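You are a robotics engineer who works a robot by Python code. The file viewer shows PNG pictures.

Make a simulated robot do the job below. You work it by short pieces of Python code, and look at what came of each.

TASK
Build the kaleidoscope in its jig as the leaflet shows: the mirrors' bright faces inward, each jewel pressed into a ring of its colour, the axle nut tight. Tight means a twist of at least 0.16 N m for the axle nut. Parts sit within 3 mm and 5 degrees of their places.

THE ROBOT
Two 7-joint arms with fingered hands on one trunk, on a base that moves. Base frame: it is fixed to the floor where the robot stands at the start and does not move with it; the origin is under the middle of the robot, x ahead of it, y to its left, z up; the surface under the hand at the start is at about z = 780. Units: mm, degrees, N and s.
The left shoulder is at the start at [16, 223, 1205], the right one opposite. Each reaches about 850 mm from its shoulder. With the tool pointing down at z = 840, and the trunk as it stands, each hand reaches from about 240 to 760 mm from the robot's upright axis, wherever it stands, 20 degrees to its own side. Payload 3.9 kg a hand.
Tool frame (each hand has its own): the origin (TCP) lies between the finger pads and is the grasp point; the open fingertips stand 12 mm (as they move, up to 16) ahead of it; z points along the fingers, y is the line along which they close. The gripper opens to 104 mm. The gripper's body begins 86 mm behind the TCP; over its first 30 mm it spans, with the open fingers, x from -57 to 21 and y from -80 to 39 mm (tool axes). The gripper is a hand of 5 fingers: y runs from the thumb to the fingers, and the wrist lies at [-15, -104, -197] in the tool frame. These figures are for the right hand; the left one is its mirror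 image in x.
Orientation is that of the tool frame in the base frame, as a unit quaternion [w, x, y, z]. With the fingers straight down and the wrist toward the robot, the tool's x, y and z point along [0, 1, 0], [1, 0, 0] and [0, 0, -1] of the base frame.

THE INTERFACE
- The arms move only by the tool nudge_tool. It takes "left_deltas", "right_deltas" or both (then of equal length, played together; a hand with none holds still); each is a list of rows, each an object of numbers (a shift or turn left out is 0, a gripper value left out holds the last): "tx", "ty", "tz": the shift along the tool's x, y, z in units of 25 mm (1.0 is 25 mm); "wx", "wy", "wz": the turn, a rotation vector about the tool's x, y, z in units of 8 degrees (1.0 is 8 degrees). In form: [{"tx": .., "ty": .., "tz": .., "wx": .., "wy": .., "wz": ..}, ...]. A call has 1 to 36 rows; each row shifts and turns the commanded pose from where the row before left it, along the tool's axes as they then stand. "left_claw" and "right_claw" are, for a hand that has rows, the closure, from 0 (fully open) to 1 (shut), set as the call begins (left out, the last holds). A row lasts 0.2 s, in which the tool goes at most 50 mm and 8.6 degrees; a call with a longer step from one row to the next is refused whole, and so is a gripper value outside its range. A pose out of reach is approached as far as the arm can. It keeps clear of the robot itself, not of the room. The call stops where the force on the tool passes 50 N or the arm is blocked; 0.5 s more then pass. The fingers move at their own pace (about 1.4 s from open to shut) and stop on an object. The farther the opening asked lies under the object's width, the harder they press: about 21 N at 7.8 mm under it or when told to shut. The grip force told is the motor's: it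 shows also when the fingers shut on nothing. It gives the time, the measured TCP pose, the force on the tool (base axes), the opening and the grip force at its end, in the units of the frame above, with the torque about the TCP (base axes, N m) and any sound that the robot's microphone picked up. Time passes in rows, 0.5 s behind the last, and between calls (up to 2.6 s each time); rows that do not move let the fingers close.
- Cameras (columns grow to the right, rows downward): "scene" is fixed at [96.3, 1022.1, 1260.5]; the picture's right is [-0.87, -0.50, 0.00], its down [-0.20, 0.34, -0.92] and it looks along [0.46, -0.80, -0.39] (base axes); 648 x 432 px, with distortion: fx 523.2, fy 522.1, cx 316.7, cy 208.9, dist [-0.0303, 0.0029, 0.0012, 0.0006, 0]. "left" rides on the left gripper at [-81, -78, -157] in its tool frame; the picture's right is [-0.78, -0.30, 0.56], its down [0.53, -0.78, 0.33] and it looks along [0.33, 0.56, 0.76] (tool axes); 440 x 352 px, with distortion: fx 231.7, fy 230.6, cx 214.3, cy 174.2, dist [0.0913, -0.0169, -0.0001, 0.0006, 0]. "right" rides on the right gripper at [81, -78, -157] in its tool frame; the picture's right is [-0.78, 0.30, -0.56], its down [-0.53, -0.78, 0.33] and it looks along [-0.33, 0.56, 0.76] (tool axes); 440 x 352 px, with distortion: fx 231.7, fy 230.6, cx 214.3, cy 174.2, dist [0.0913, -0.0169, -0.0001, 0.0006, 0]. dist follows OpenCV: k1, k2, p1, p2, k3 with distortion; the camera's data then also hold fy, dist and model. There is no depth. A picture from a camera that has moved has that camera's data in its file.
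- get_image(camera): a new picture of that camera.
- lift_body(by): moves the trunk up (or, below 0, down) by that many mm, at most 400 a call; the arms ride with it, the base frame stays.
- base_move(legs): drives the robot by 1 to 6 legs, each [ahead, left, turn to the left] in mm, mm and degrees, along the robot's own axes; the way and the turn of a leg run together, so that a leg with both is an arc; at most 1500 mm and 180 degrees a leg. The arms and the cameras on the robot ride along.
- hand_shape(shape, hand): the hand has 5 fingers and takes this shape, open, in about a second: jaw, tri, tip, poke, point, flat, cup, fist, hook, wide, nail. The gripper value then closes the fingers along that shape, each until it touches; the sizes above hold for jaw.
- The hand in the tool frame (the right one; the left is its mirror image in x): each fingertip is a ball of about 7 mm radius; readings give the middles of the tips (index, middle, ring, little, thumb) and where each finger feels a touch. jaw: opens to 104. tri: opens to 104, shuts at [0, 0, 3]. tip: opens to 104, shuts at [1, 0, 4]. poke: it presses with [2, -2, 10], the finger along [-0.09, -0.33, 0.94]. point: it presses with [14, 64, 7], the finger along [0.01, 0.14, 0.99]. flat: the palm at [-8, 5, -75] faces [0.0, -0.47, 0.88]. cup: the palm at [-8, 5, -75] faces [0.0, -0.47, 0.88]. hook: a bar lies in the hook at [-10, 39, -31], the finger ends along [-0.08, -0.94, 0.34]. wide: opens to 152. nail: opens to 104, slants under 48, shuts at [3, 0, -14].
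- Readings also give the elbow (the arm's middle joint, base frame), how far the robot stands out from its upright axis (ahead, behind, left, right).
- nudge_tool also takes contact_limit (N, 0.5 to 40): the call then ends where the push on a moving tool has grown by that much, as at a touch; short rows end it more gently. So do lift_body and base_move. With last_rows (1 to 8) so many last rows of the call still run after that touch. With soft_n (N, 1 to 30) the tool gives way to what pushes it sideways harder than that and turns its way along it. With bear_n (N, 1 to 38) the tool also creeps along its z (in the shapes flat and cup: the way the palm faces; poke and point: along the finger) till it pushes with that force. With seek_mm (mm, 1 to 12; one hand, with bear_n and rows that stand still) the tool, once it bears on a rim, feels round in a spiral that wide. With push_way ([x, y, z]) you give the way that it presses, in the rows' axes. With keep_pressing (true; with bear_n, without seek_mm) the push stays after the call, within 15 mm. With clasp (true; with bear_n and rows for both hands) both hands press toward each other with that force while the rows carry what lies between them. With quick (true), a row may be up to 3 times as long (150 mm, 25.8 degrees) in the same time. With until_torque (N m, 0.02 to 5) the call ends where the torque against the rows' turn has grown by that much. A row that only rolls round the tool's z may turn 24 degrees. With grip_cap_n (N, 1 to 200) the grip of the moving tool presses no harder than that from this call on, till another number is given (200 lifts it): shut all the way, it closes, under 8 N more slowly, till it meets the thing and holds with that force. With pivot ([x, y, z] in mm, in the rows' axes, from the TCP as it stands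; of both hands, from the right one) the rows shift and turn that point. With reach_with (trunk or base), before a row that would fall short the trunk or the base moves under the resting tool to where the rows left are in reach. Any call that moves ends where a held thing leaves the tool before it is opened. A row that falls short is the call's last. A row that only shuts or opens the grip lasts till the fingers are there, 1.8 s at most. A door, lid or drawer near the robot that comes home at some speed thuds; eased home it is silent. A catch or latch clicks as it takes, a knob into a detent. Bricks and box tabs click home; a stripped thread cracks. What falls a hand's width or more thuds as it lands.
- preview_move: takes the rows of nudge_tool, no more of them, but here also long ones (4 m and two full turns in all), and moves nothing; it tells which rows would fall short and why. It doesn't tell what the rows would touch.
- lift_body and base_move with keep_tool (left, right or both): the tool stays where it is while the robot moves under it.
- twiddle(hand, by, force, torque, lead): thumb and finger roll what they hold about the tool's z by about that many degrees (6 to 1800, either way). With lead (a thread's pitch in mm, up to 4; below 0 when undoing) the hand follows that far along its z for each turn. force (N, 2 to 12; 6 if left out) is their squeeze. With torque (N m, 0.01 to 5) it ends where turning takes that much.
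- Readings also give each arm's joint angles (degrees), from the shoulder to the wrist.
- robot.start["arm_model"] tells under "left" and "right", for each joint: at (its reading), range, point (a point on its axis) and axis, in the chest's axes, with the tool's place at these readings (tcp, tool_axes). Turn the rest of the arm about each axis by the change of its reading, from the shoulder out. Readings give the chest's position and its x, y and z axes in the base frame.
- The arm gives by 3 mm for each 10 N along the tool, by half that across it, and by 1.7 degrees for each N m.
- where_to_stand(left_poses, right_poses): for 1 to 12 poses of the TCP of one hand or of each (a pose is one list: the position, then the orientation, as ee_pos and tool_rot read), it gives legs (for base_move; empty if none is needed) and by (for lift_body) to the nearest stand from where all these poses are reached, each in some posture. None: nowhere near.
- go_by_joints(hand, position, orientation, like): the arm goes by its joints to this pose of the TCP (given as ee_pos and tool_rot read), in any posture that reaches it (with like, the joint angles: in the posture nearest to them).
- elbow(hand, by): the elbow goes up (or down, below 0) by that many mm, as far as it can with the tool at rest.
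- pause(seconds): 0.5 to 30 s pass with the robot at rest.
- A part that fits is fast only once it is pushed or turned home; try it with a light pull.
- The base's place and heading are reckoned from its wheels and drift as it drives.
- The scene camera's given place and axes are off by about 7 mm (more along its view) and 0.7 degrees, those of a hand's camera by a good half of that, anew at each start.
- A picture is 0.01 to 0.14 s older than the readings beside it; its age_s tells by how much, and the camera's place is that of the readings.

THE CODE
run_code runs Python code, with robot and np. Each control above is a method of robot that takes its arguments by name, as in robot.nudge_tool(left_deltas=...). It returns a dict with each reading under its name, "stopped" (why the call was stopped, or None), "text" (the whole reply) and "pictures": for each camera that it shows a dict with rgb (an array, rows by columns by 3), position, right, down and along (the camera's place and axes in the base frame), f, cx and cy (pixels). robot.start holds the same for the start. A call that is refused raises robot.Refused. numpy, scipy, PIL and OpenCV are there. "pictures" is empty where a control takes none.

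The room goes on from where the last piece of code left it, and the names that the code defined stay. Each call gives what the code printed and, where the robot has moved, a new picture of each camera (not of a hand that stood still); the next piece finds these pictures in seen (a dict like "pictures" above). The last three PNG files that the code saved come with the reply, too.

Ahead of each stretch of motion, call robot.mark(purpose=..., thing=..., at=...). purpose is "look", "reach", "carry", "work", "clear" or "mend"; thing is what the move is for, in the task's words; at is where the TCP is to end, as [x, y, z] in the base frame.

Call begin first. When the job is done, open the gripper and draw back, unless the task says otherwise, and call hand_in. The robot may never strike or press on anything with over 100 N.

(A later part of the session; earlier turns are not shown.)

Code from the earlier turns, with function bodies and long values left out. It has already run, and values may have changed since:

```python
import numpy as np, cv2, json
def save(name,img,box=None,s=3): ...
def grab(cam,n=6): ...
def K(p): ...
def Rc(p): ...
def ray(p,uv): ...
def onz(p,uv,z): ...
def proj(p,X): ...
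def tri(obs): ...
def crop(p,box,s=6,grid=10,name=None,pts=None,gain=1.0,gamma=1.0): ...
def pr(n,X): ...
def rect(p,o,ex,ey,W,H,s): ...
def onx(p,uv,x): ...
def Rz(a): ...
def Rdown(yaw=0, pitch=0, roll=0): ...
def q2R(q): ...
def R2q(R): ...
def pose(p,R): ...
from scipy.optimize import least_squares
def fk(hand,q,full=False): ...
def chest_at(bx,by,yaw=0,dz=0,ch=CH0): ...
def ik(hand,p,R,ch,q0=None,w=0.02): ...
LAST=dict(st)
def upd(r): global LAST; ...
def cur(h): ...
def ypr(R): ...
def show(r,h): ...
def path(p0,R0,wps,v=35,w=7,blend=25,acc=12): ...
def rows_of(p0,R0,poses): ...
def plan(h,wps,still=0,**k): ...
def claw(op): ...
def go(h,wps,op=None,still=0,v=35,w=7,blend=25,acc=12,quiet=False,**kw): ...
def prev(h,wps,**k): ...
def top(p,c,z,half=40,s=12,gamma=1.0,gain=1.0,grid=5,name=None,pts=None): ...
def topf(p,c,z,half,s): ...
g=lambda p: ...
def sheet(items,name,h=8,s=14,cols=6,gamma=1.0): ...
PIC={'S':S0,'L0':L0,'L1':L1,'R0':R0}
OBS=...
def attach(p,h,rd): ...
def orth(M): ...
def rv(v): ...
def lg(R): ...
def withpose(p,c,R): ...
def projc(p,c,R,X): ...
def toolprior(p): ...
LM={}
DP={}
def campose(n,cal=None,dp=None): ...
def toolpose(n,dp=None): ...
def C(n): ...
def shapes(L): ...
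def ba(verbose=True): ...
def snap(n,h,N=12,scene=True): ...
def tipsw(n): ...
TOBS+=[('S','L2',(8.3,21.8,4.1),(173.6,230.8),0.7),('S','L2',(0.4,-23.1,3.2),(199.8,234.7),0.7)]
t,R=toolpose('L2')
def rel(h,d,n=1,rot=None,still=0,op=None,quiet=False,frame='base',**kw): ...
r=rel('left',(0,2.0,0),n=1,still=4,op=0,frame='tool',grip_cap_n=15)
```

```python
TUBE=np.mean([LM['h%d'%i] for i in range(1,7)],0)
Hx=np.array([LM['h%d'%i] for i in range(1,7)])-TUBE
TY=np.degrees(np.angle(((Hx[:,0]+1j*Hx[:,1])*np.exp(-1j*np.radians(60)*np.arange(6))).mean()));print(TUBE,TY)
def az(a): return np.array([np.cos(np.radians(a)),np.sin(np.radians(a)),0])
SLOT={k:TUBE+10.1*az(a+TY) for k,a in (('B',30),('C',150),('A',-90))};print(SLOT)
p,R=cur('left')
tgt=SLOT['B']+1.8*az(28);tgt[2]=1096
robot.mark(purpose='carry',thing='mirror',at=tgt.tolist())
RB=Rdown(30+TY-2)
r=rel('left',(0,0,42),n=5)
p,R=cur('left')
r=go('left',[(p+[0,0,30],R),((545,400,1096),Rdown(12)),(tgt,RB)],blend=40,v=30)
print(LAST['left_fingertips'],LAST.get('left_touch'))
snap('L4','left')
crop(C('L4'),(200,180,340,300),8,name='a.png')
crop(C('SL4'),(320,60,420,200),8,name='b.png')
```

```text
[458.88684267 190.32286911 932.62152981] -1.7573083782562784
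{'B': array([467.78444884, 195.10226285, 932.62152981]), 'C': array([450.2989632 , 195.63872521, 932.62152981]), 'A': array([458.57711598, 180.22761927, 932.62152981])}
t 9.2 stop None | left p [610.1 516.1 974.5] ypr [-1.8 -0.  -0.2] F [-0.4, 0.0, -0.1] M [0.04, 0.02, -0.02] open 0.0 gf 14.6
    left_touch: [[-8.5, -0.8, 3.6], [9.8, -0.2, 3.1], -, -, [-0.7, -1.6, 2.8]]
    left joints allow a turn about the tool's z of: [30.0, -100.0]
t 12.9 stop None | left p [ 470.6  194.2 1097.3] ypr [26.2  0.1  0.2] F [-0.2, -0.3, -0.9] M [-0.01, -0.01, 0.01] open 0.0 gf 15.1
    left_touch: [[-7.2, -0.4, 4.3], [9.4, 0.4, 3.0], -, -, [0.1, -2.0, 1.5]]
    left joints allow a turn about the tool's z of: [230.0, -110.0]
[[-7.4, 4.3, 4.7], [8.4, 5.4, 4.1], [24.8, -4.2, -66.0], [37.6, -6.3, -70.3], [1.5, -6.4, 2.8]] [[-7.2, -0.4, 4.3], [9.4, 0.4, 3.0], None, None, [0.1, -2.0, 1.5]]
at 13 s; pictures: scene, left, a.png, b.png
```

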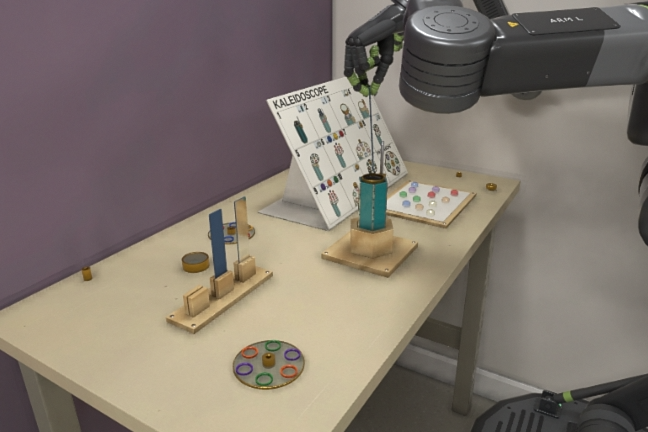

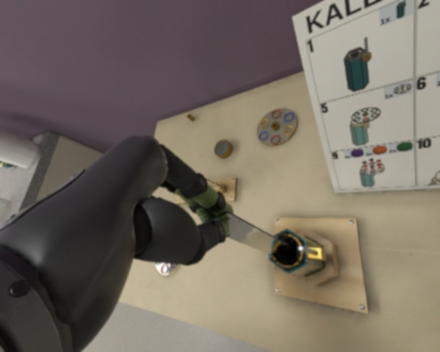

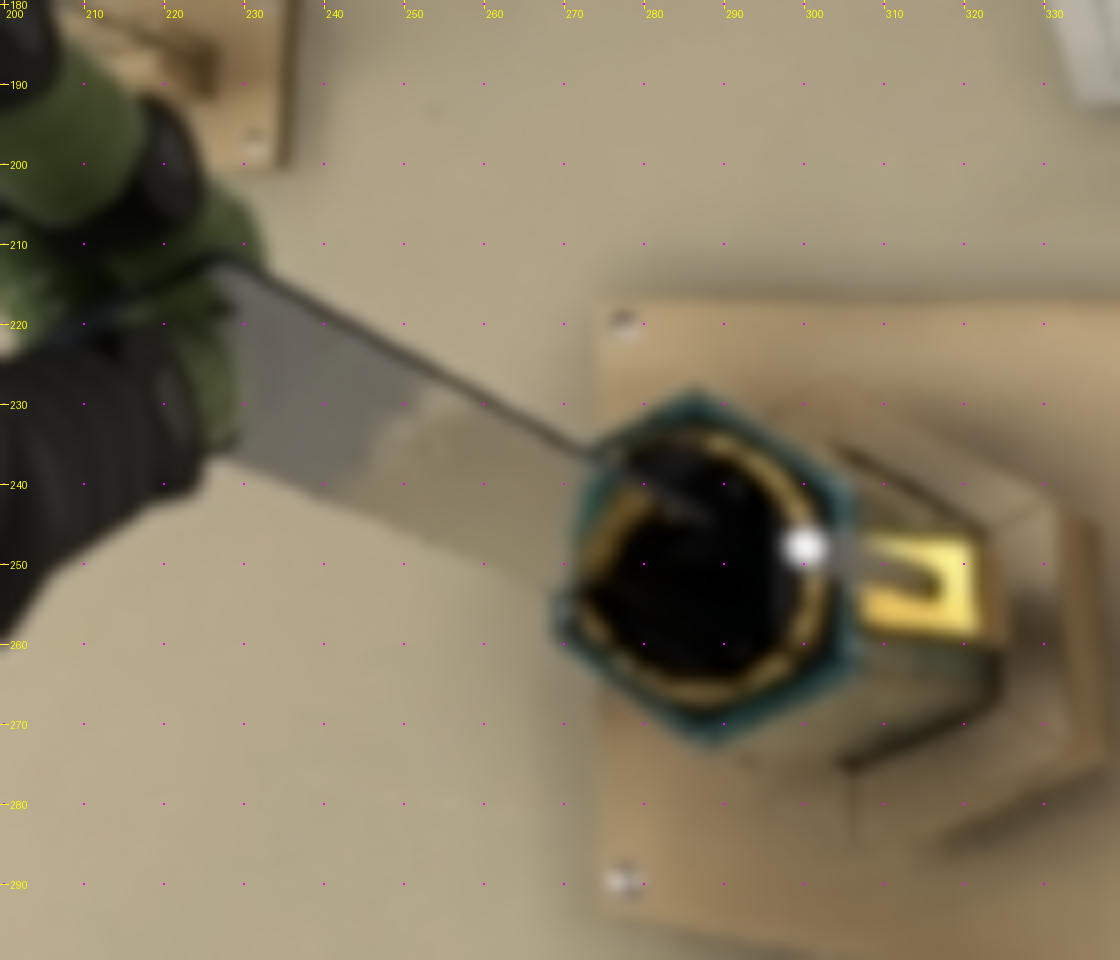

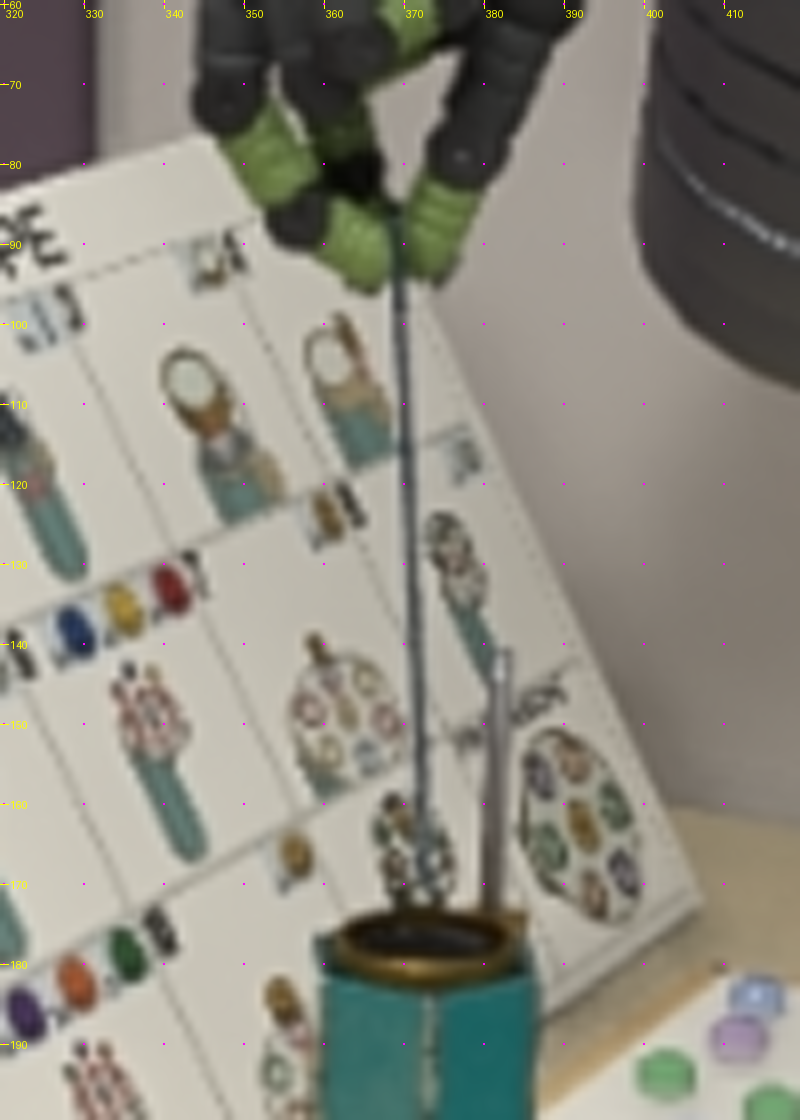

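```python
PIC['L4']=attach(grab('left',30),'left',LAST);PIC['SL4']=grab('scene',30)
def lmsheet(n,name,keys=None,**k):
    c=C(n);it=[]
    for kk in (keys or LM):
        uv=OBS.get(n,{}).get(kk)
        if uv is None: uv=proj(c,LM[kk])
        if (LM[kk]-c['position'])@c['along']>0 and 2<uv[0]<c['f32'].shape[1]-2 and 2<uv[1]<c['f32'].shape[0]-2: it.append((c,np.round(uv,1),kk))
    sheet(it,name,**k)
lmsheet('L4','a.png',keys=['j1','j2','j3','j4','h1','h2','h3','h4','h5','h6','axle','hub1','cap','spL','r3','r4','BL','TL'],gamma=0.75)
crop(C('L4'),(255,220,325,280),16,name='b.png',gamma=0.55,grid=5)
d=PIC['SL4']['f32']-PIC['S']['f32']
q=dict(PIC['SL4']);q['f32']=d*1.5+128
crop(q,(350,135,395,190),16,name='c.png',grid=5)
```

```text
at 13 s; pictures: a.png, b.png, c.png
```

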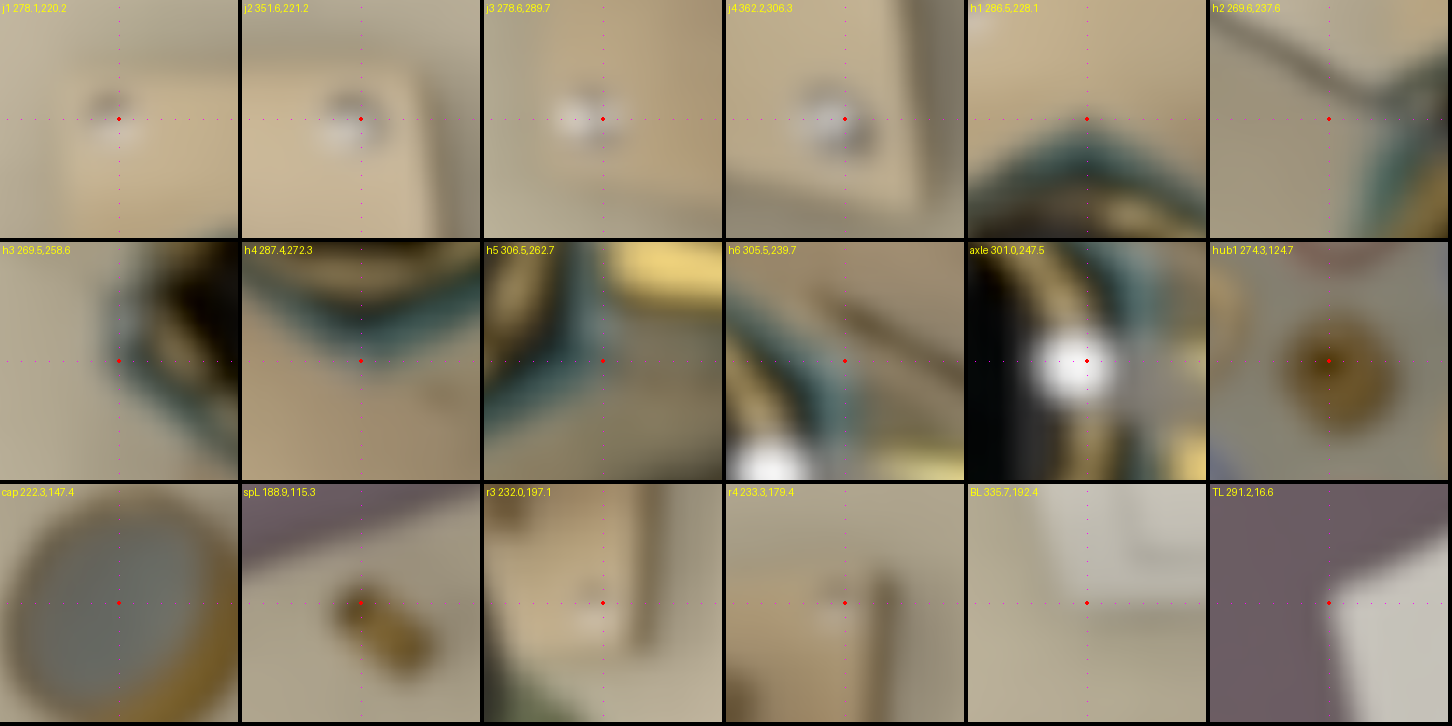

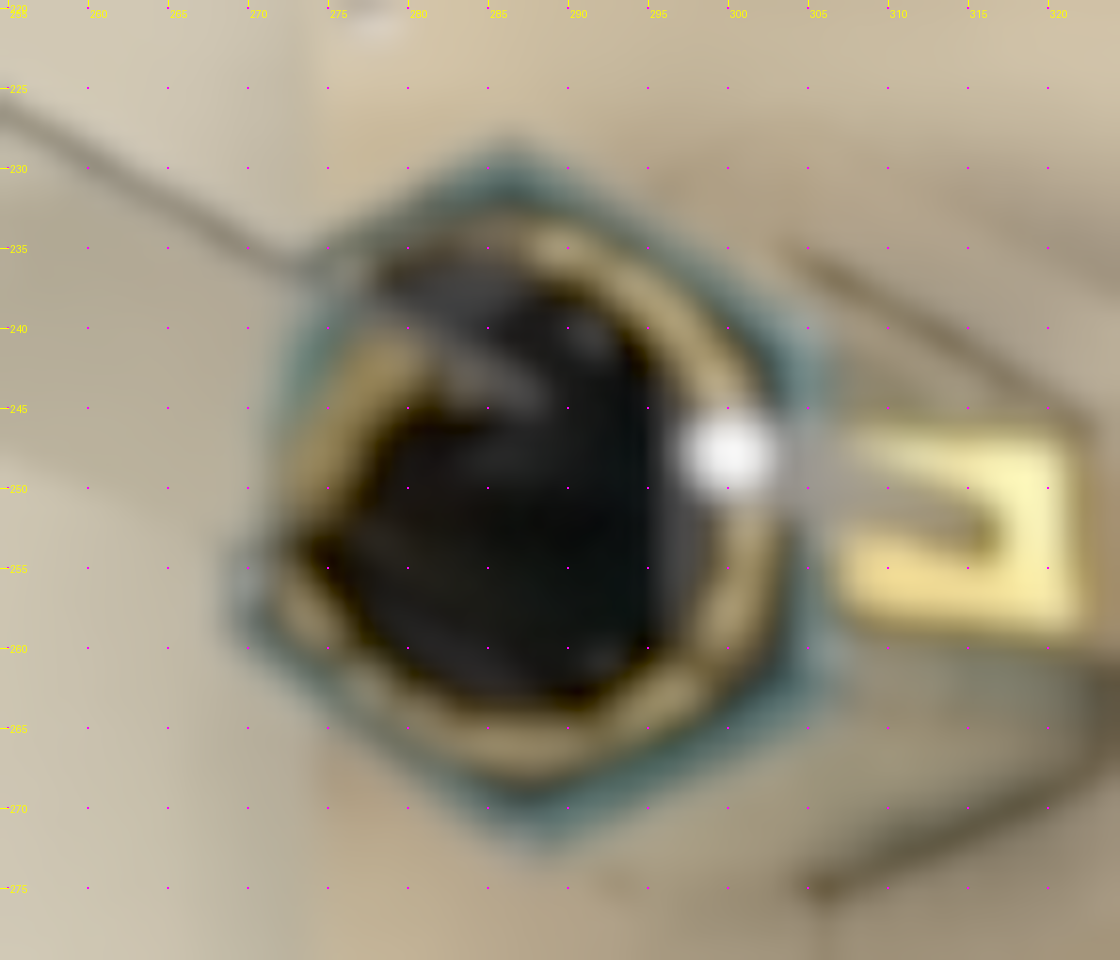

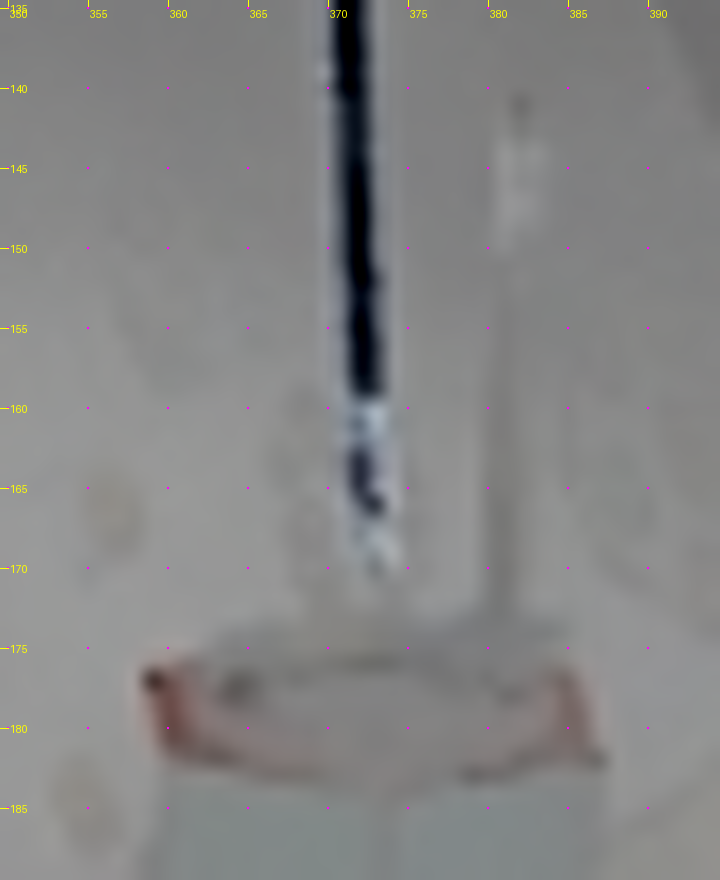

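```python
OBS['L4']={'j1':(277.7,219.9),'j2':(351.1,221.3),'j3':(277.8,289.7),'j4':(361.6,306.5),'h1':(286.4,228.8),'h3':(269.2,258.7),'h4':(287.6,272.2),'h5':(306.2,262.8),'axle':(300.2,247.9),'hub1':(274.1,124.9),'cap':(221.5,147.8),'spL':(188.6,115.7),'r3':(231.3,197.3),'r4':(232.7,179.5),'BL':(334.2,192.6),'TL':(290.9,15.9)}
ba()
def samp(img,uv):
    uv=np.asarray(uv,np.float32);sh=uv.shape[:-1];u=uv.reshape(1,-1,2)
    return cv2.remap(img,u[...,0],u[...,1],cv2.INTER_CUBIC).reshape(*sh,-1)
def trace(img,a,b,mode='ridge',n=12,w=3,along=1.5):
    a=np.array(a,float);b=np.array(b,float);d=(b-a)/np.linalg.norm(b-a);nn=np.array([-d[1],d[0]]);s=np.arange(-w,w+.01,0.1);out=[]
    for t in np.linspace(0,1,n):
        c=a+t*(b-a);G=c+s[:,None,None]*nn+np.linspace(-along,along,5)[None,:,None]*d
        v=samp(img,G).mean(1)
        if mode=='ridge':
            g=v.mean(1);base=np.interp(s,[s[0],s[-1]],[g[:4].mean(),g[-4:].mean()]);wt=np.clip(base-g,0,None);wt=np.clip(wt-0.3*wt.max(),0,None)
        else:
            wt=np.linalg.norm(np.gradient(v,axis=0),axis=1);wt=np.clip(wt-0.5*wt.max(),0,None)
        out.append(c+(wt@s/max(wt.sum(),1e-9))*nn)
    return np.array(out)
def segres(c,A,B,uv):
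    """signed pixel distance of uv points from the projected 3D line A-B"""
    n=np.cross(A-c['position'],B-c['position']);n/=np.linalg.norm(n)
    return ray(c,uv)@n*c['f']
MW,MT,ML=27.5,2.0,148.
def mpose(x,yaw0):
    # x: bottom centre (3), rotation (3, deg). axes: n (normal, tool y side), t (tool x side), up
    R=rv(x[3:6])@np.array([az(yaw0),az(yaw0+90),[0,0,1]]).T;return x[:3],R
def mpt(x,yaw0,n,t,h):
    p,R=mpose(x,yaw0);return p+R@np.array([n,t,h])
cL=C('L4');cS=C('SL4')
near=trace(cL['f32'],(236,215.8),(269,234.6));far=trace(cL['f32'],(231,237.8),(266,253),'edge',w=2.5);sc=trace(cS['f32']-PIC['S']['f32'],(369.6,100),(372.3,157))
def f(x):
    M=lambda n,t,h:mpt(x,28,n,t,h);W=x[6]/2;L=x[7]
    return np.r_[segres(cL,M(0,-W,0),M(0,-W,L),near)/.15,segres(cL,M(-1,W,0),M(-1,W,L),far)/.3,segres(cS,M(0,0,0),M(0,0,L),sc)/.15,
      (proj(cL,M(0,-W,L))-(227.3,211.6))/.5,(proj(cS,M(0,W,0))[1]-171)/.5,(x[6]-27.5)/.4,(x[7]-148)/3,x[5]/3,
      segres(cL,M(0,-W,L),M(0,W,L),np.array([(215,218.3),(208,222)]))/.6]
s=least_squares(f,np.r_[460,190,953,0,0,0,27.5,148]);x=s.x;print(np.round(x,2),np.round(s.fun,1))
print('sd',np.round(np.sqrt(np.diag(np.linalg.inv(s.jac.T@s.jac))),2))
t,R=toolpose('L4');pr('tool',t);print(ypr(R))
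b,Rm_=mpose(x,28);pr('bottom in tool',R.T@(b-t));pr('top in tool',R.T@(mpt(x,28,0,0,x[7])-t))
cor=[mpt(x,28,0,a*x[6]/2,h) for a in(-1,1) for h in (0,x[7])]
crop(cL,(200,195,310,275),10,name='a.png',pts=np.r_[near,far,proj(cL,cor)],gamma=0.7)
print(np.mean([LM['h%d'%i] for i in range(1,7)],0),LM['axle'])
```

```text
S rms 0.19 {'BL': (0.8, -0.0), 'm2b': (-0.6, 0.1)}
L0 rms 0.26 {'r4': (0.4, 0.7), 'm1b': (-0.6, -0.2)}
L1 rms 0.26 {'h5': (0.8, -0.0)}
R0 rms 0.05 {}
L2 rms 0.28 {'r1': (-0.5, -1.0)}
L4 rms 0.21 {'BL': (0.7, -0.1)}
tool obs S L2 [-0.  -0.7]
scene [ 0.25 -1.77 -1.25  0.34 -0.6  -0.21]
left [-2.78 -0.72 -3.77  0.21  0.27  0.14]
right [-0.1  -0.42 -2.05  0.09 -0.12 -0.01]
L1 [ 0.04  0.52 -0.41  0.08 -0.03  0.06]
R0 [-0.03 -0.01  0.15 -0.01  0.01  0.  ]
L2 [-0.24 -0.32  0.25  0.01 -0.02 -0.08]
L4 [ 0.21 -0.05 -0.28 -0.06 -0.01 -0.03]
[ 4.5715e+02  1.9377e+02  9.5262e+02 -5.1000e-01  4.5300e+00 -4.5600e+00
  2.7300e+01  1.4765e+02] [ 0.  -0.3 -0.4 -0.1 -0.7 -0.1  0.2  0.9  0.6 -0.2  0.4 -0.3  0.6  0.6
  0.4 -0.1  0.3  0.5  0.1 -0.4 -0.   0.2  0.  -1.9 -0.4  0.2  0.2 -0.1
  0.2  0.3 -0.2  0.   0.2  0.  -0.2 -0.3 -0.   0.2  0.  -0.5 -0.1 -1.5
 -0.1 -0.1]
sd [0.15 0.3  0.9  0.2  0.09 0.83 0.36 1.05]
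tool [ 470.3  194.6 1096.4]
[26.2  0.1  0. ]
bottom in tool [  4.9 -12.  143.8]
top in tool [ 0.6 -1.3 -3.4]
[458.7287045  190.3351408  932.64807266] [456.93413727 155.75867288 994.91144544]
at 13 s; pictures: a.png
```

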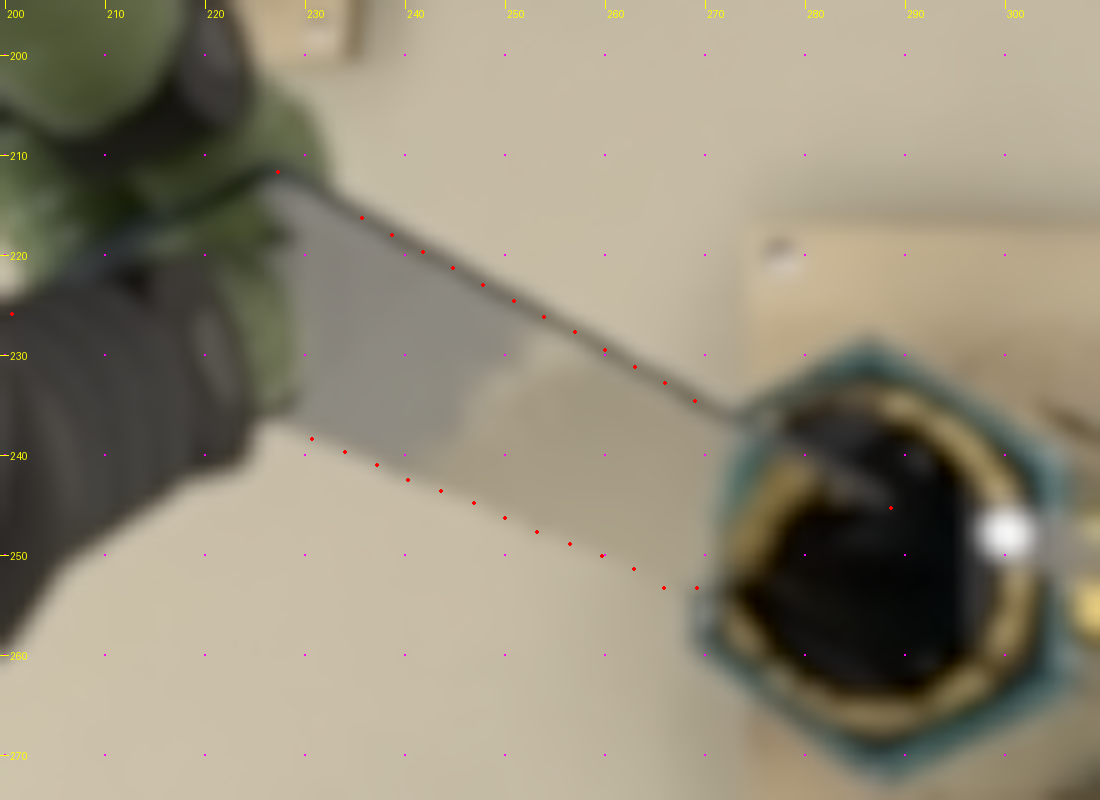

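```python
def tube():
    global TUBE,TY,SLOT
    TUBE=np.mean([LM['h%d'%i] for i in range(1,7)],0);Hx=np.array([LM['h%d'%i] for i in range(1,7)])-TUBE
    TY=np.degrees(np.angle(((Hx[:,0]+1j*Hx[:,1])*np.exp(-1j*np.radians(60)*np.arange(6))).mean()))
    SLOT={k:TUBE+10.1*az(a+TY) for k,a in (('B',30),('C',150),('A',-90))}
tube()
def moveobj(h,tR,o,Ro,o2,Ro2,v=8,w=3,**kw):
    """tool (true pose tR) carries an object at (o,Ro); bring it to (o2,Ro2)"""
    t,R=tR;D=Ro2@Ro.T;t2=o2+D@(t-o);R2=D@R
    n=int(max(1,np.ceil(np.linalg.norm(t2-t)/v),np.ceil(np.linalg.norm(o2-o)/v),np.ceil(np.linalg.norm(lg(D))/w)))
    ps=[]
    for i in range(1,n+1):
        Di=rv(lg(D)*i/n);ps.append((o+(o2-o)*i/n+Di@(t-o),Di@R))
    r=upd(robot.nudge_tool(**{h+'_deltas':rows_of(t,R,ps)},**kw));show(r,h);return r
def upr(yaw): return np.array([az(yaw),az(yaw+90),[0,0,1]]).T
des=SLOT['B'].copy();des[2]=941
moveobj('left',toolpose('L4'),b,Rm_,des,upr(30+TY))
print(LAST['left_fingertips'])
snap('L5','left',N=30)
lmsheet('L5','a.png',keys=['j1','j2','j3','j4','h1','h2','h3','h4','h5','h6','axle','hub1','cap','spL','r3','r4','BL','TL'],gamma=0.75)
crop(C('L5'),(215,200,325,290),11,name='b.png',gamma=0.6,grid=5)
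crop(C('SL5'),(345,80,400,195),10,name='c.png',grid=5)
```

```text
t 13.9 stop None | left p [ 470.5  194.2 1084.7] ypr [31.2 -4.  -1.5] F [-0.6, 0.4, -0.6] M [0.01, 0.01, 0.03] open 0.0 gf 15.2
    left_touch: [[-6.8, -1.5, 4.5], [9.4, -0.3, 2.1], -, -, [0.1, -1.6, 3.0]]
    left joints allow a turn about the tool's z of: [250.0, -100.0]
[[-7.4, 4.3, 4.7], [8.4, 5.4, 4.1], [24.8, -4.2, -66.0], [37.6, -6.3, -70.3], [1.5, -6.4, 2.8]]
at 14 s; pictures: scene, left, a.png, b.png, c.png
```

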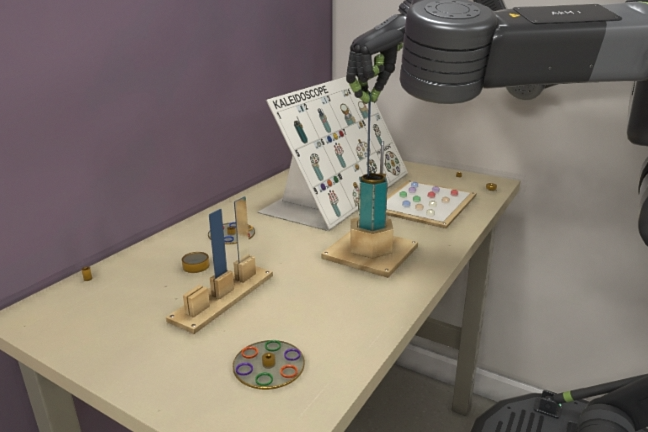

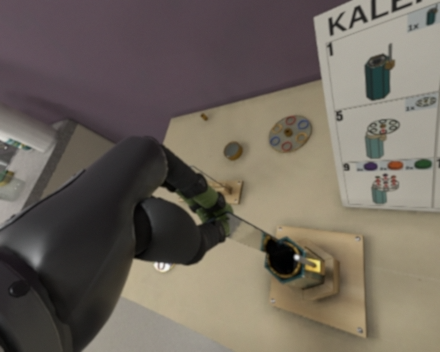

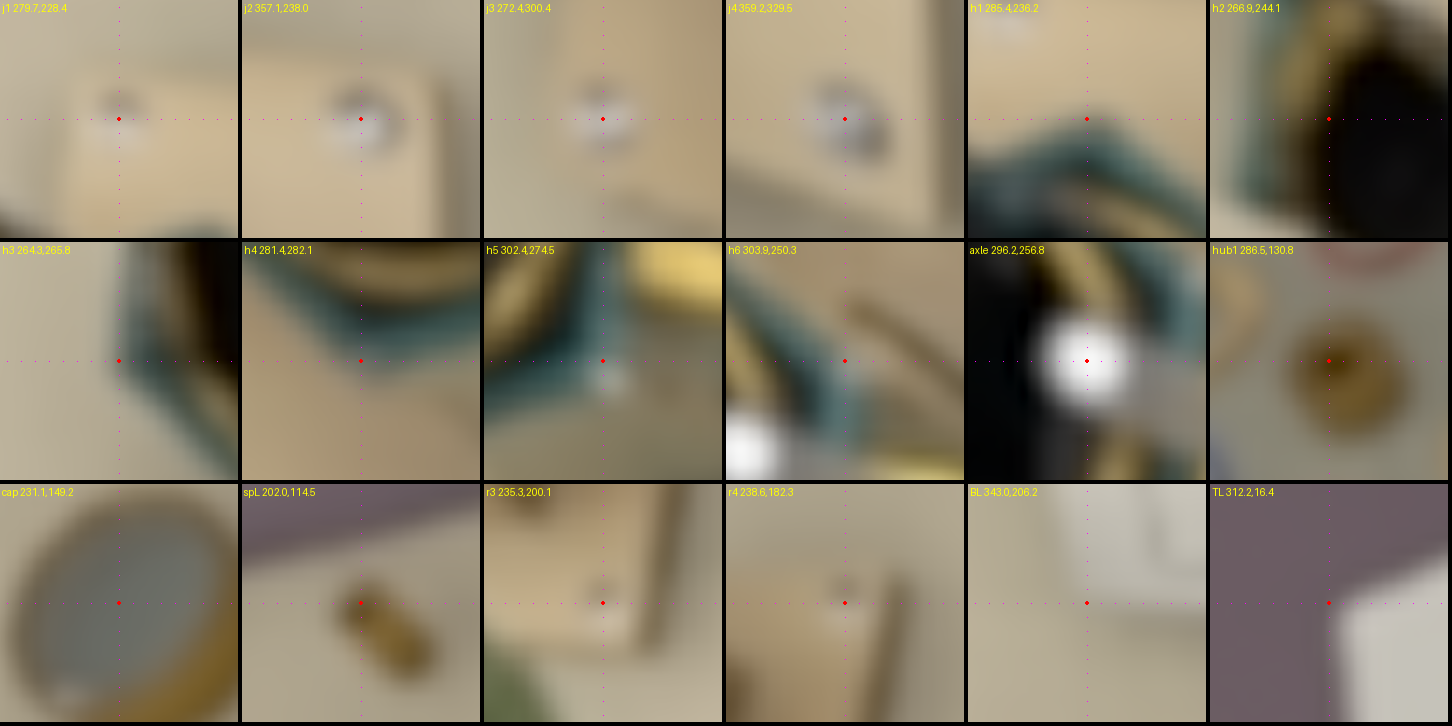

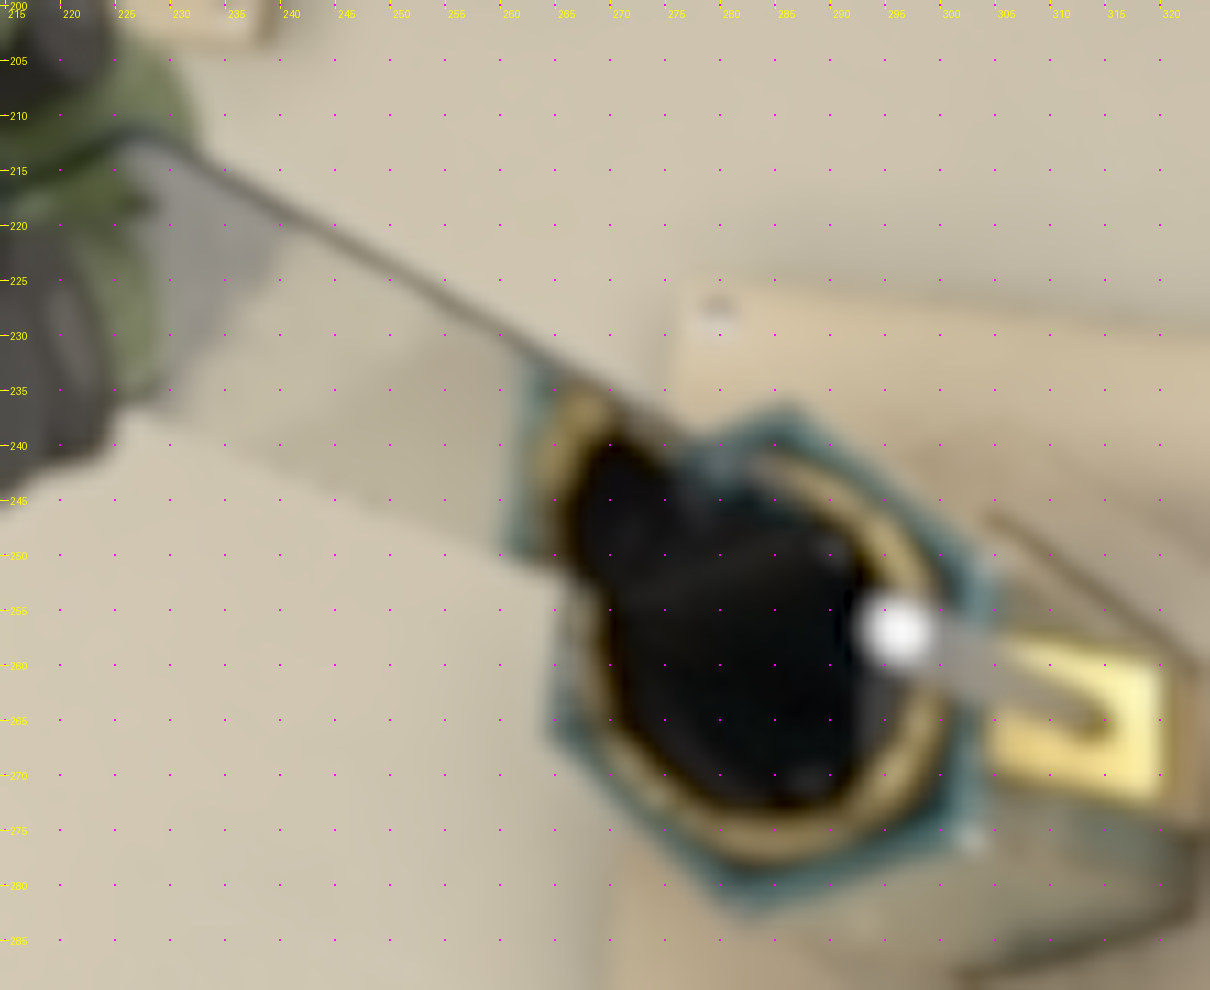

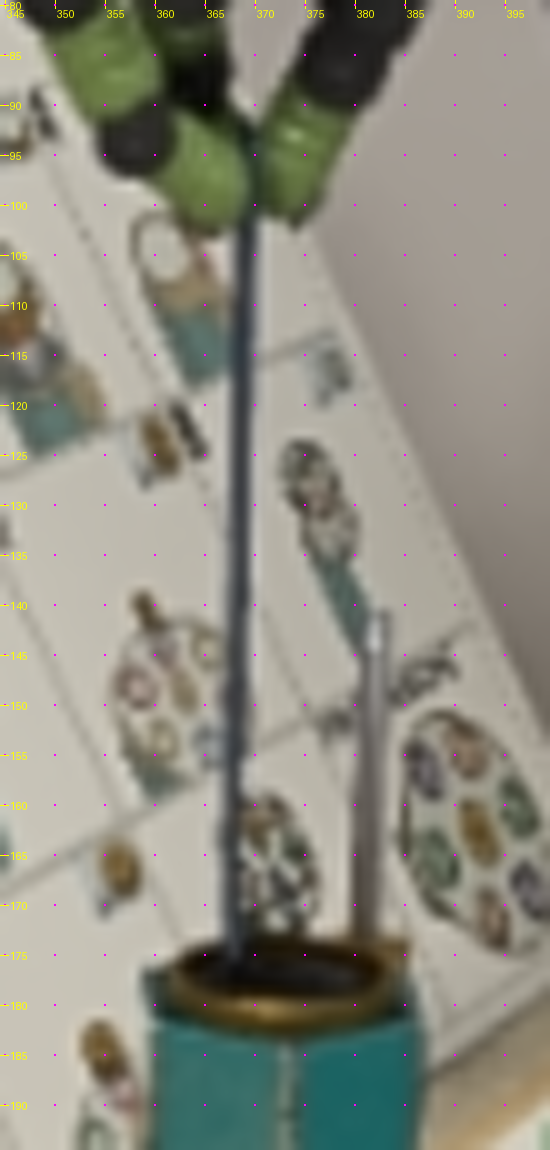

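```python
def match(n,ref,k,h=7,nrm=(0,0,1.),search=4):
    """find landmark k in picture n by a patch of picture ref warped over a plane"""
    c,cr=C(n),C(ref);X=LM[k];uv=proj(c,X);off=np.array(OBS[ref][k])-proj(cr,X)
    H_,W_=c['f32'].shape[:2]
    if not(h<uv[0]<W_-h and h<uv[1]<H_-h): return None,0
    g=np.arange(-h,h+.01,0.5);U=np.stack(np.meshgrid(uv[0]+g,uv[1]+g),-1).reshape(-1,2)
    d=ray(c,U);nrm=np.array(nrm);P_=c['position']+d*(((X-c['position'])@nrm)/(d@nrm))[:,None]
    T=samp(cr['f32'],proj(cr,P_)+off);wt=np.exp(-((U-uv)**2).sum(1)/(2*(h*.6)**2))[:,None]
    def nz(A):
        A=A-(A*wt).sum(0)/wt.sum();return A*np.sqrt(wt)/np.sqrt((A*A*wt).sum())
    Tn=nz(T);sc=lambda s:(nz(samp(c['f32'],U+s))*Tn).sum()
    best=max(((sc(np.array([a,b])),a,b) for a in np.arange(-search,search+.1,1) for b in np.arange(-search,search+.1,1)))
    s=np.array(best[1:])
    for st_ in(.5,.25,.12,.06):
        best=max(((sc(s+st_*np.array([a,b])),a,b) for a in(-1,0,1) for b in(-1,0,1)));s=s+st_*np.array(best[1:])
    return uv+s,best[0]
def auto(n,ref,keys=None,thr=0.85,search=4):
    OBS.setdefault(n,{});out={}
    for k in (keys or OBS[ref]):
        if k not in OBS[ref]: continue
        uv,q=match(n,ref,k,search=search,h=5 if k[0]=='h' or k=='axle' else 7)
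        out[k]=round(float(q),2)
        if uv is not None and q>thr: OBS[n][k]=tuple(uv.tolist())
    print(n,out)
def pnp(n,verbose=True):
    ks=list(OBS[n]);X=np.array([LM[k] for k in ks]);U=np.array([OBS[n][k] for k in ks])
    sig=np.array(PIC[n].get('sig',[.7,.7,.7,.1,.1,.1]))
    wt=np.array([0.2 if k[0]=='h' and k!='hub1' or k=='axle' else 0.3 if k[0]=='j' else 0.5 for k in ks])[:,None]
    f=lambda d:np.r_[d/sig,((projc(PIC[n],*campose(n,None,{n:d}),X)-U)/wt).ravel()]
    s=least_squares(f,DP.get(n,np.zeros(6)),loss='soft_l1',f_scale=2);DP[n]=s.x
    e=s.fun[6:].reshape(-1,2)*wt
    if verbose: print(n,'dp',np.round(s.x,2),'rms %.2f'%np.sqrt((e**2).mean()),{k:np.round(v,1).tolist() for k,v in zip(ks,e) if np.abs(v).max()>.5})
np.set_printoptions(suppress=True,precision=2,linewidth=160)
auto('L5','L4');pnp('L5')
def fitmirror(n,x0,yaw0,far_on=True,hn=(125,40),hs=(128,12),bright=-1,scene=True,show_=True,prior=None):
    cL=C(n);cS=C('S'+n);x=np.array(x0,float)
    for it in range(2):
        M=lambda n_,t,h:mpt(x,yaw0,n_,t,h)
        near=trace(cL['f32'],proj(cL,M(0,-MW/2,hn[0])),proj(cL,M(0,-MW/2,hn[1])),'ridge' if bright<0 else 'edge',w=3)
        far=trace(cL['f32'],proj(cL,M(-1,MW/2,85)),proj(cL,M(-1,MW/2,hn[1])),'edge',w=2.5)
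        sc=trace(cS['f32']-PIC['S']['f32'],proj(cS,M(0,0,hs[0])),proj(cS,M(0,0,hs[1])),n=20)
        def f(x_):
            M=lambda n_,t,h:mpt(x_,yaw0,n_,t,h)
            return np.r_[segres(cL,M(0,-MW/2,0),M(0,-MW/2,ML),near)/.15,segres(cL,M(-1,MW/2,0),M(-1,MW/2,ML),far)/.3,segres(cS,M(0,0,0),M(0,0,ML),sc)/.15,(x_-x0)/[5,5,.5,3,3,.7]]
        s=least_squares(f,x,loss='soft_l1');x=s.x
    print('mirror',x,'res',np.round(s.fun,1))
    return x,near,far,sc
MW,ML=27.3,147.7
t4,R4=toolpose('L4');GRIP=(R4.T@(b-t4),R4.T@Rm_)
def frompose(n,yaw0):
    t,R=toolpose(n);return np.r_[t+R@GRIP[0],lg(R@GRIP[1]@upr(yaw0).T)]
x0=frompose('L5',30+TY);print('from grip',x0)
x,near,far,sc=fitmirror('L5',x0,30+TY)
for nm,xx in (('grip',x0),('fit',x)): print(nm,'n,t offset from the tube middle',(xx[:3]-TUBE)@az(30+TY),(xx[:3]-TUBE)@az(120+TY))
def circ(c,r,z,n=36): return np.array([[c[0]+r*np.cos(a),c[1]+r*np.sin(a),z] for a in np.arange(n)*2*np.pi/n])
hexp=[LM['h%d'%i] for i in range(1,7)]
crop(C('SL5'),(352,160,394,196),24,name='c.png',grid=5,pts=np.r_[sc,proj(C('SL5'),np.r_[circ(TUBE,20,936.5),hexp])],gamma=0.6)
crop(C('L5'),(245,220,325,290),14,name='b.png',gamma=0.6,grid=5,pts=np.r_[near,far,proj(C('L5'),np.r_[circ(TUBE,19,936.5),hexp])])
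```

```text
L5 {'j1': 0.94, 'j2': 0.97, 'j3': 0.86, 'j4': 0.93, 'h1': 1.0, 'h3': 0.98, 'h4': 1.0, 'h5': 0.87, 'axle': 0.98, 'hub1': 1.0, 'cap': 0.97, 'spL': 0.99, 'r3': 0.94, 'r4': 0.98, 'BL': 0.99, 'TL': 1.0}
L5 dp [-0.2   0.21  0.37  0.   -0.04 -0.  ] rms 0.25 {'BL': [0.8, 0.1]}
from grip [467.66 194.38 940.78  -0.01   0.08   0.16]
mirror [466.59 195.89 940.78   1.     0.62  -0.59] res [-1.9 -0.3  0.3  1.4  1.1  1.   1.3 -1.2 -1.9 -0.5 -2.8  0.3 -0.6 -0.4 -0.4 -0.1 -0.2  0.   0.1 -0.   0.5  1.3  1.5  1.8 -0.3 -0.6  0.6  1.3 -0.3 -0.6 -0.6
 -0.3  0.   0.7  0.2  0.2  0.5  0.7 -0.3  0.2 -1.2  0.3  1.3 -2.7 -0.2  0.3  0.   0.3  0.2 -1.1]
grip n,t offset from the tube middle 9.779298927553471 -0.6609247517545728
fit n,t offset from the tube middle 9.557530209881584 1.172224221898187
at 14 s; pictures: c.png, b.png
```

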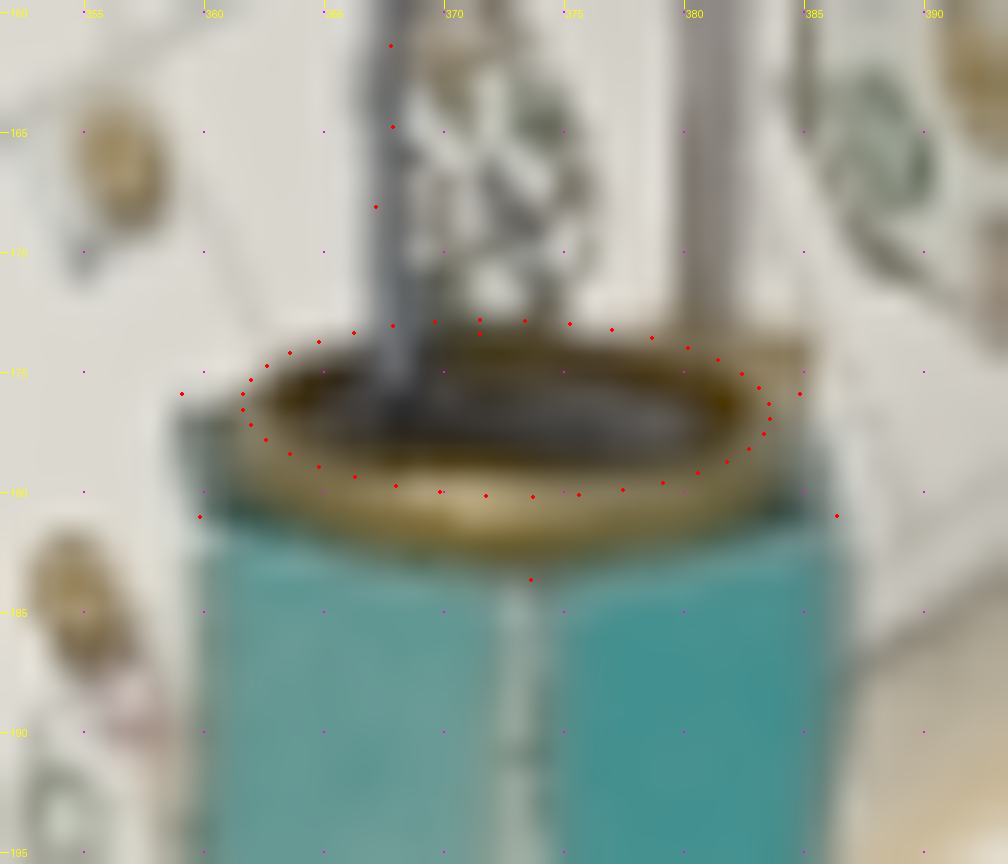

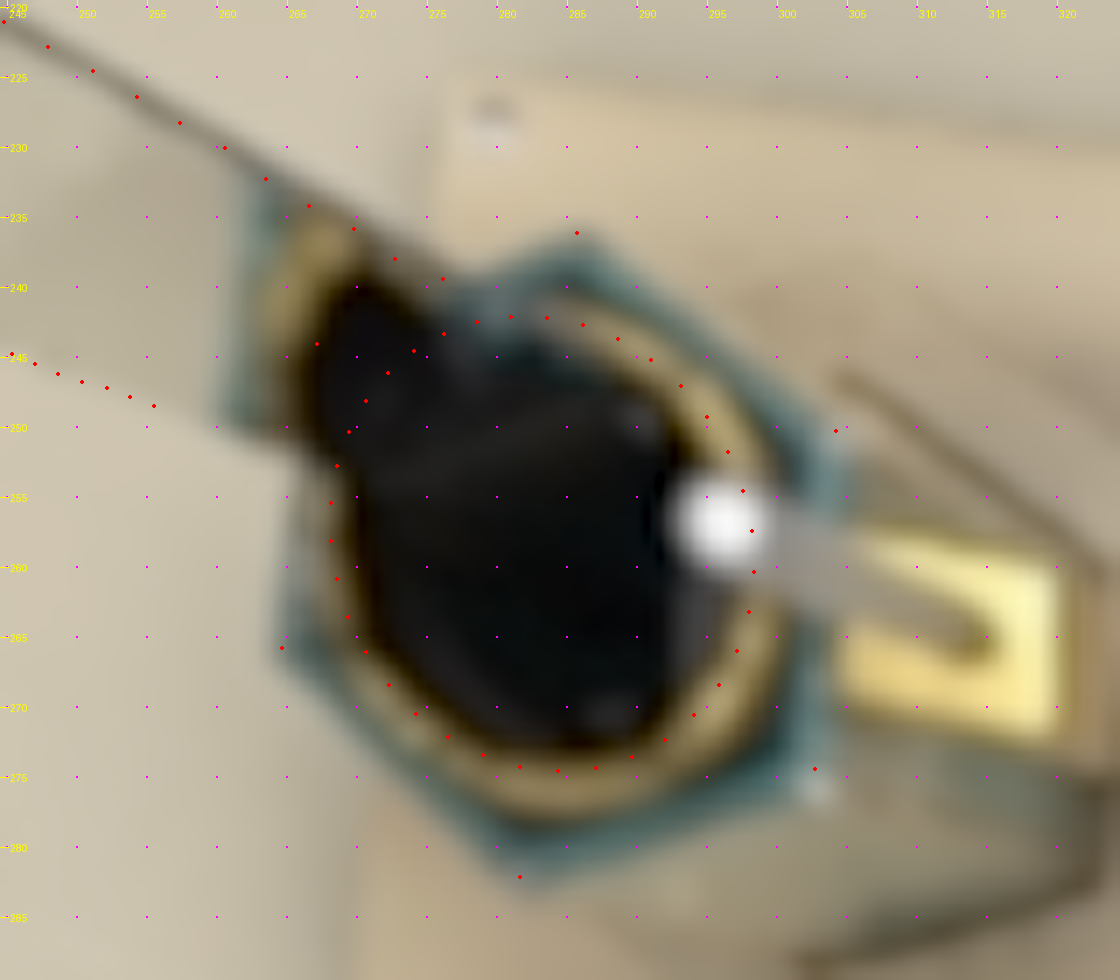

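```python
cL=C('L5')
nearL4=trace(PIC['L4']['f32'],(236,215.8),(258,228.4),n=6);nearL5=trace(PIC['L5']['f32'],(236,215.8),(258,228.4),n=6)
print('edge moved in the hand picture',(nearL5-nearL4)@np.array([-.5,.87]))
def fitcirc(c,c0,r0,z,angs,mode='bright',w=2.0,fitr=True):
    c0=np.array(c0[:2],float);r=r0
    for it in range(3):
        pts=[]
        for a in angs:
            s=np.arange(-w,w+.01,0.1);X=np.array([[c0[0]+(r+s_)*np.cos(np.radians(a+da)),c0[1]+(r+s_)*np.sin(np.radians(a+da)),z] for s_ in s for da in(-3,0,3)])
            v=samp(c['f32'],proj(c,X)).reshape(len(s),3,3).mean(1)
            if mode=='bright': wt=v[:,0]-v[:,0].min()
            elif mode=='dark': wt=v.mean(1).max()-v.mean(1)
            else: wt=np.linalg.norm(np.gradient(v,axis=0),axis=1)
            wt=np.clip(wt-.6*wt.max(),0,None);pts.append(c0+(r+wt@s/max(wt.sum(),1e-9))*az(a)[:2])
        pts=np.array(pts)
        so=least_squares(lambda x:np.r_[np.linalg.norm(pts-x[:2],axis=1)-x[2],(x[2]-r0)*(0.01 if fitr else 100)],np.r_[c0,r],loss='soft_l1',f_scale=.2);c0,r=so.x[:2],so.x[2]
    return c0,r,np.sqrt(np.mean(so.fun**2)),np.c_[pts,np.full(len(pts),z)]
for z in (936,938):
    print('z',z)
    print(' L1',fitcirc(C('L1'),TUBE,19.3,z,range(0,360,15))[:3])
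    print(' L4',fitcirc(C('L4'),TUBE,19.3,z,list(range(-60,0,10))+list(range(110,260,10)))[:3])
    print(' L5',fitcirc(cL,TUBE,19.3,z,list(range(-60,0,10))+list(range(100,260,10)))[:3])
    print(' L0',fitcirc(C('L0'),TUBE,19.3,z,list(range(-70,100,10)),fitr=False)[:3])
ne=trace(cL['f32'],(266,233),(274,237.7),'edge',n=6,w=2.5);fe=trace(cL['f32'],(261.5,250.7),(264.5,251.8),'edge',n=3,w=2.5,along=.7)
print(ne,fe)
for nm,xx in (('grip',x0),('fit',x)):
    M=lambda n_,t,h:mpt(xx,30+TY,n_,t,h)
    print(nm,segres(cL,M(1,-MW/2,0),M(1,-MW/2,ML),ne),segres(cL,M(-1,MW/2,0),M(-1,MW/2,ML),fe),segres(cL,M(0,-MW/2,0),M(0,-MW/2,ML),nearL5))
    xx2=xx.copy();xx2[:3]+=az(120+TY);M=lambda n_,t,h:mpt(xx2,30+TY,n_,t,h);print('  +1mm t',segres(cL,M(1,-MW/2,0),M(1,-MW/2,ML),ne)[:2])
    xx2=xx.copy();xx2[:3]+=az(30+TY);M=lambda n_,t,h:mpt(xx2,30+TY,n_,t,h);print('  +1mm n',segres(cL,M(1,-MW/2,0),M(1,-MW/2,ML),ne)[:2])
print(TUBE)
```

```text
edge moved in the hand picture [ 0.02 -0.   -0.13 -0.22 -0.03  0.27]
z 936
 L1 (array([458.51, 190.3 ]), np.float64(19.82579046283155), np.float64(0.024819895742916747))
 L4 (array([458.25, 190.99]), np.float64(20.045856983263114), np.float64(0.36788752962385957))
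 L5 (array([458.19, 190.86]), np.float64(20.02547596687357), np.float64(0.3329323053520102))
 L0 (array([459.24, 190.59]), np.float64(19.30007778699504), np.float64(0.35492085283045666))
z 938
 L1 (array([458.51, 190.23]), np.float64(19.642478662379997), np.float64(0.024104361546601605))
 L4 (array([458.12, 190.33]), np.float64(19.921647402518882), np.float64(0.3724473546220906))
 L5 (array([458.03, 190.14]), np.float64(19.896326856170937), np.float64(0.33078367767743155))
 L0 (array([459.32, 190.09]), np.float64(19.30007475291234), np.float64(0.3306205782280121))
[[266.35 232.41]
 [267.98 233.29]
 [269.59 234.22]
 [271.13 235.25]
 [272.72 236.21]
 [274.34 237.11]] [[261.5  250.71]
 [262.96 251.35]
 [264.51 251.78]]
grip [-0.05 -0.03 -0.06 -0.21 -0.27 -0.27] [0.12 0.08 0.24] [-0.01 -0.08  0.11  0.11  0.06 -0.1 ]
  +1mm t [0.64 0.65]
  +1mm n [-0.62 -0.59]
fit [0.5  0.57 0.59 0.5  0.48 0.53] [0.83 0.82 1.01] [-0.47 -0.38 -0.04  0.11  0.2   0.19]
  +1mm t [1.2  1.27]
  +1mm n [-0.05  0.03]
[458.73 190.34 932.65]
at 14 s; pictures: none, as the robot has not moved
```

```python
robot.mark(purpose='carry',thing='mirror',at=[470.5,195,950])
d=0.6*az(30+TY)+1.0*az(120+TY)
p,R=cur('left')
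ps=[(p+d+[0,0,-1.5],R)]+[(p+d+[0,0,-1.5-2.5*i],R) for i in range(1,9)]
r=upd(robot.nudge_tool(left_deltas=rows_of(p,R,ps),contact_limit=1.5));show(r,'left')
print(LAST['left_fingertips'])
snap('L6','left',N=20)
crop(C('L6'),(215,200,325,290),9,name='b.png',gamma=0.6,grid=5)
crop(C('SL6'),(345,80,400,195),9,name='c.png',grid=5)
```

```text
t 16.0 stop None | left p [ 469.   196.2 1063.7] ypr [31.1 -3.9 -1.6] F [-0.4, 0.4, 0.2] M [0.0, 0.0, 0.02] open 0.0 gf 14.6
    left_touch: [[-7.1, -0.5, 3.7], [8.7, -1.1, 3.0], -, -, [0.0, -0.9, 3.0]]
    left joints allow a turn about the tool's z of: [250.0, -80.0]
[[-7.4, 4.3, 4.7], [8.4, 5.4, 4.1], [24.8, -4.2, -66.0], [37.6, -6.3, -70.3], [1.5, -6.4, 2.8]]
at 16 s; pictures: scene, left, b.png, c.png
```

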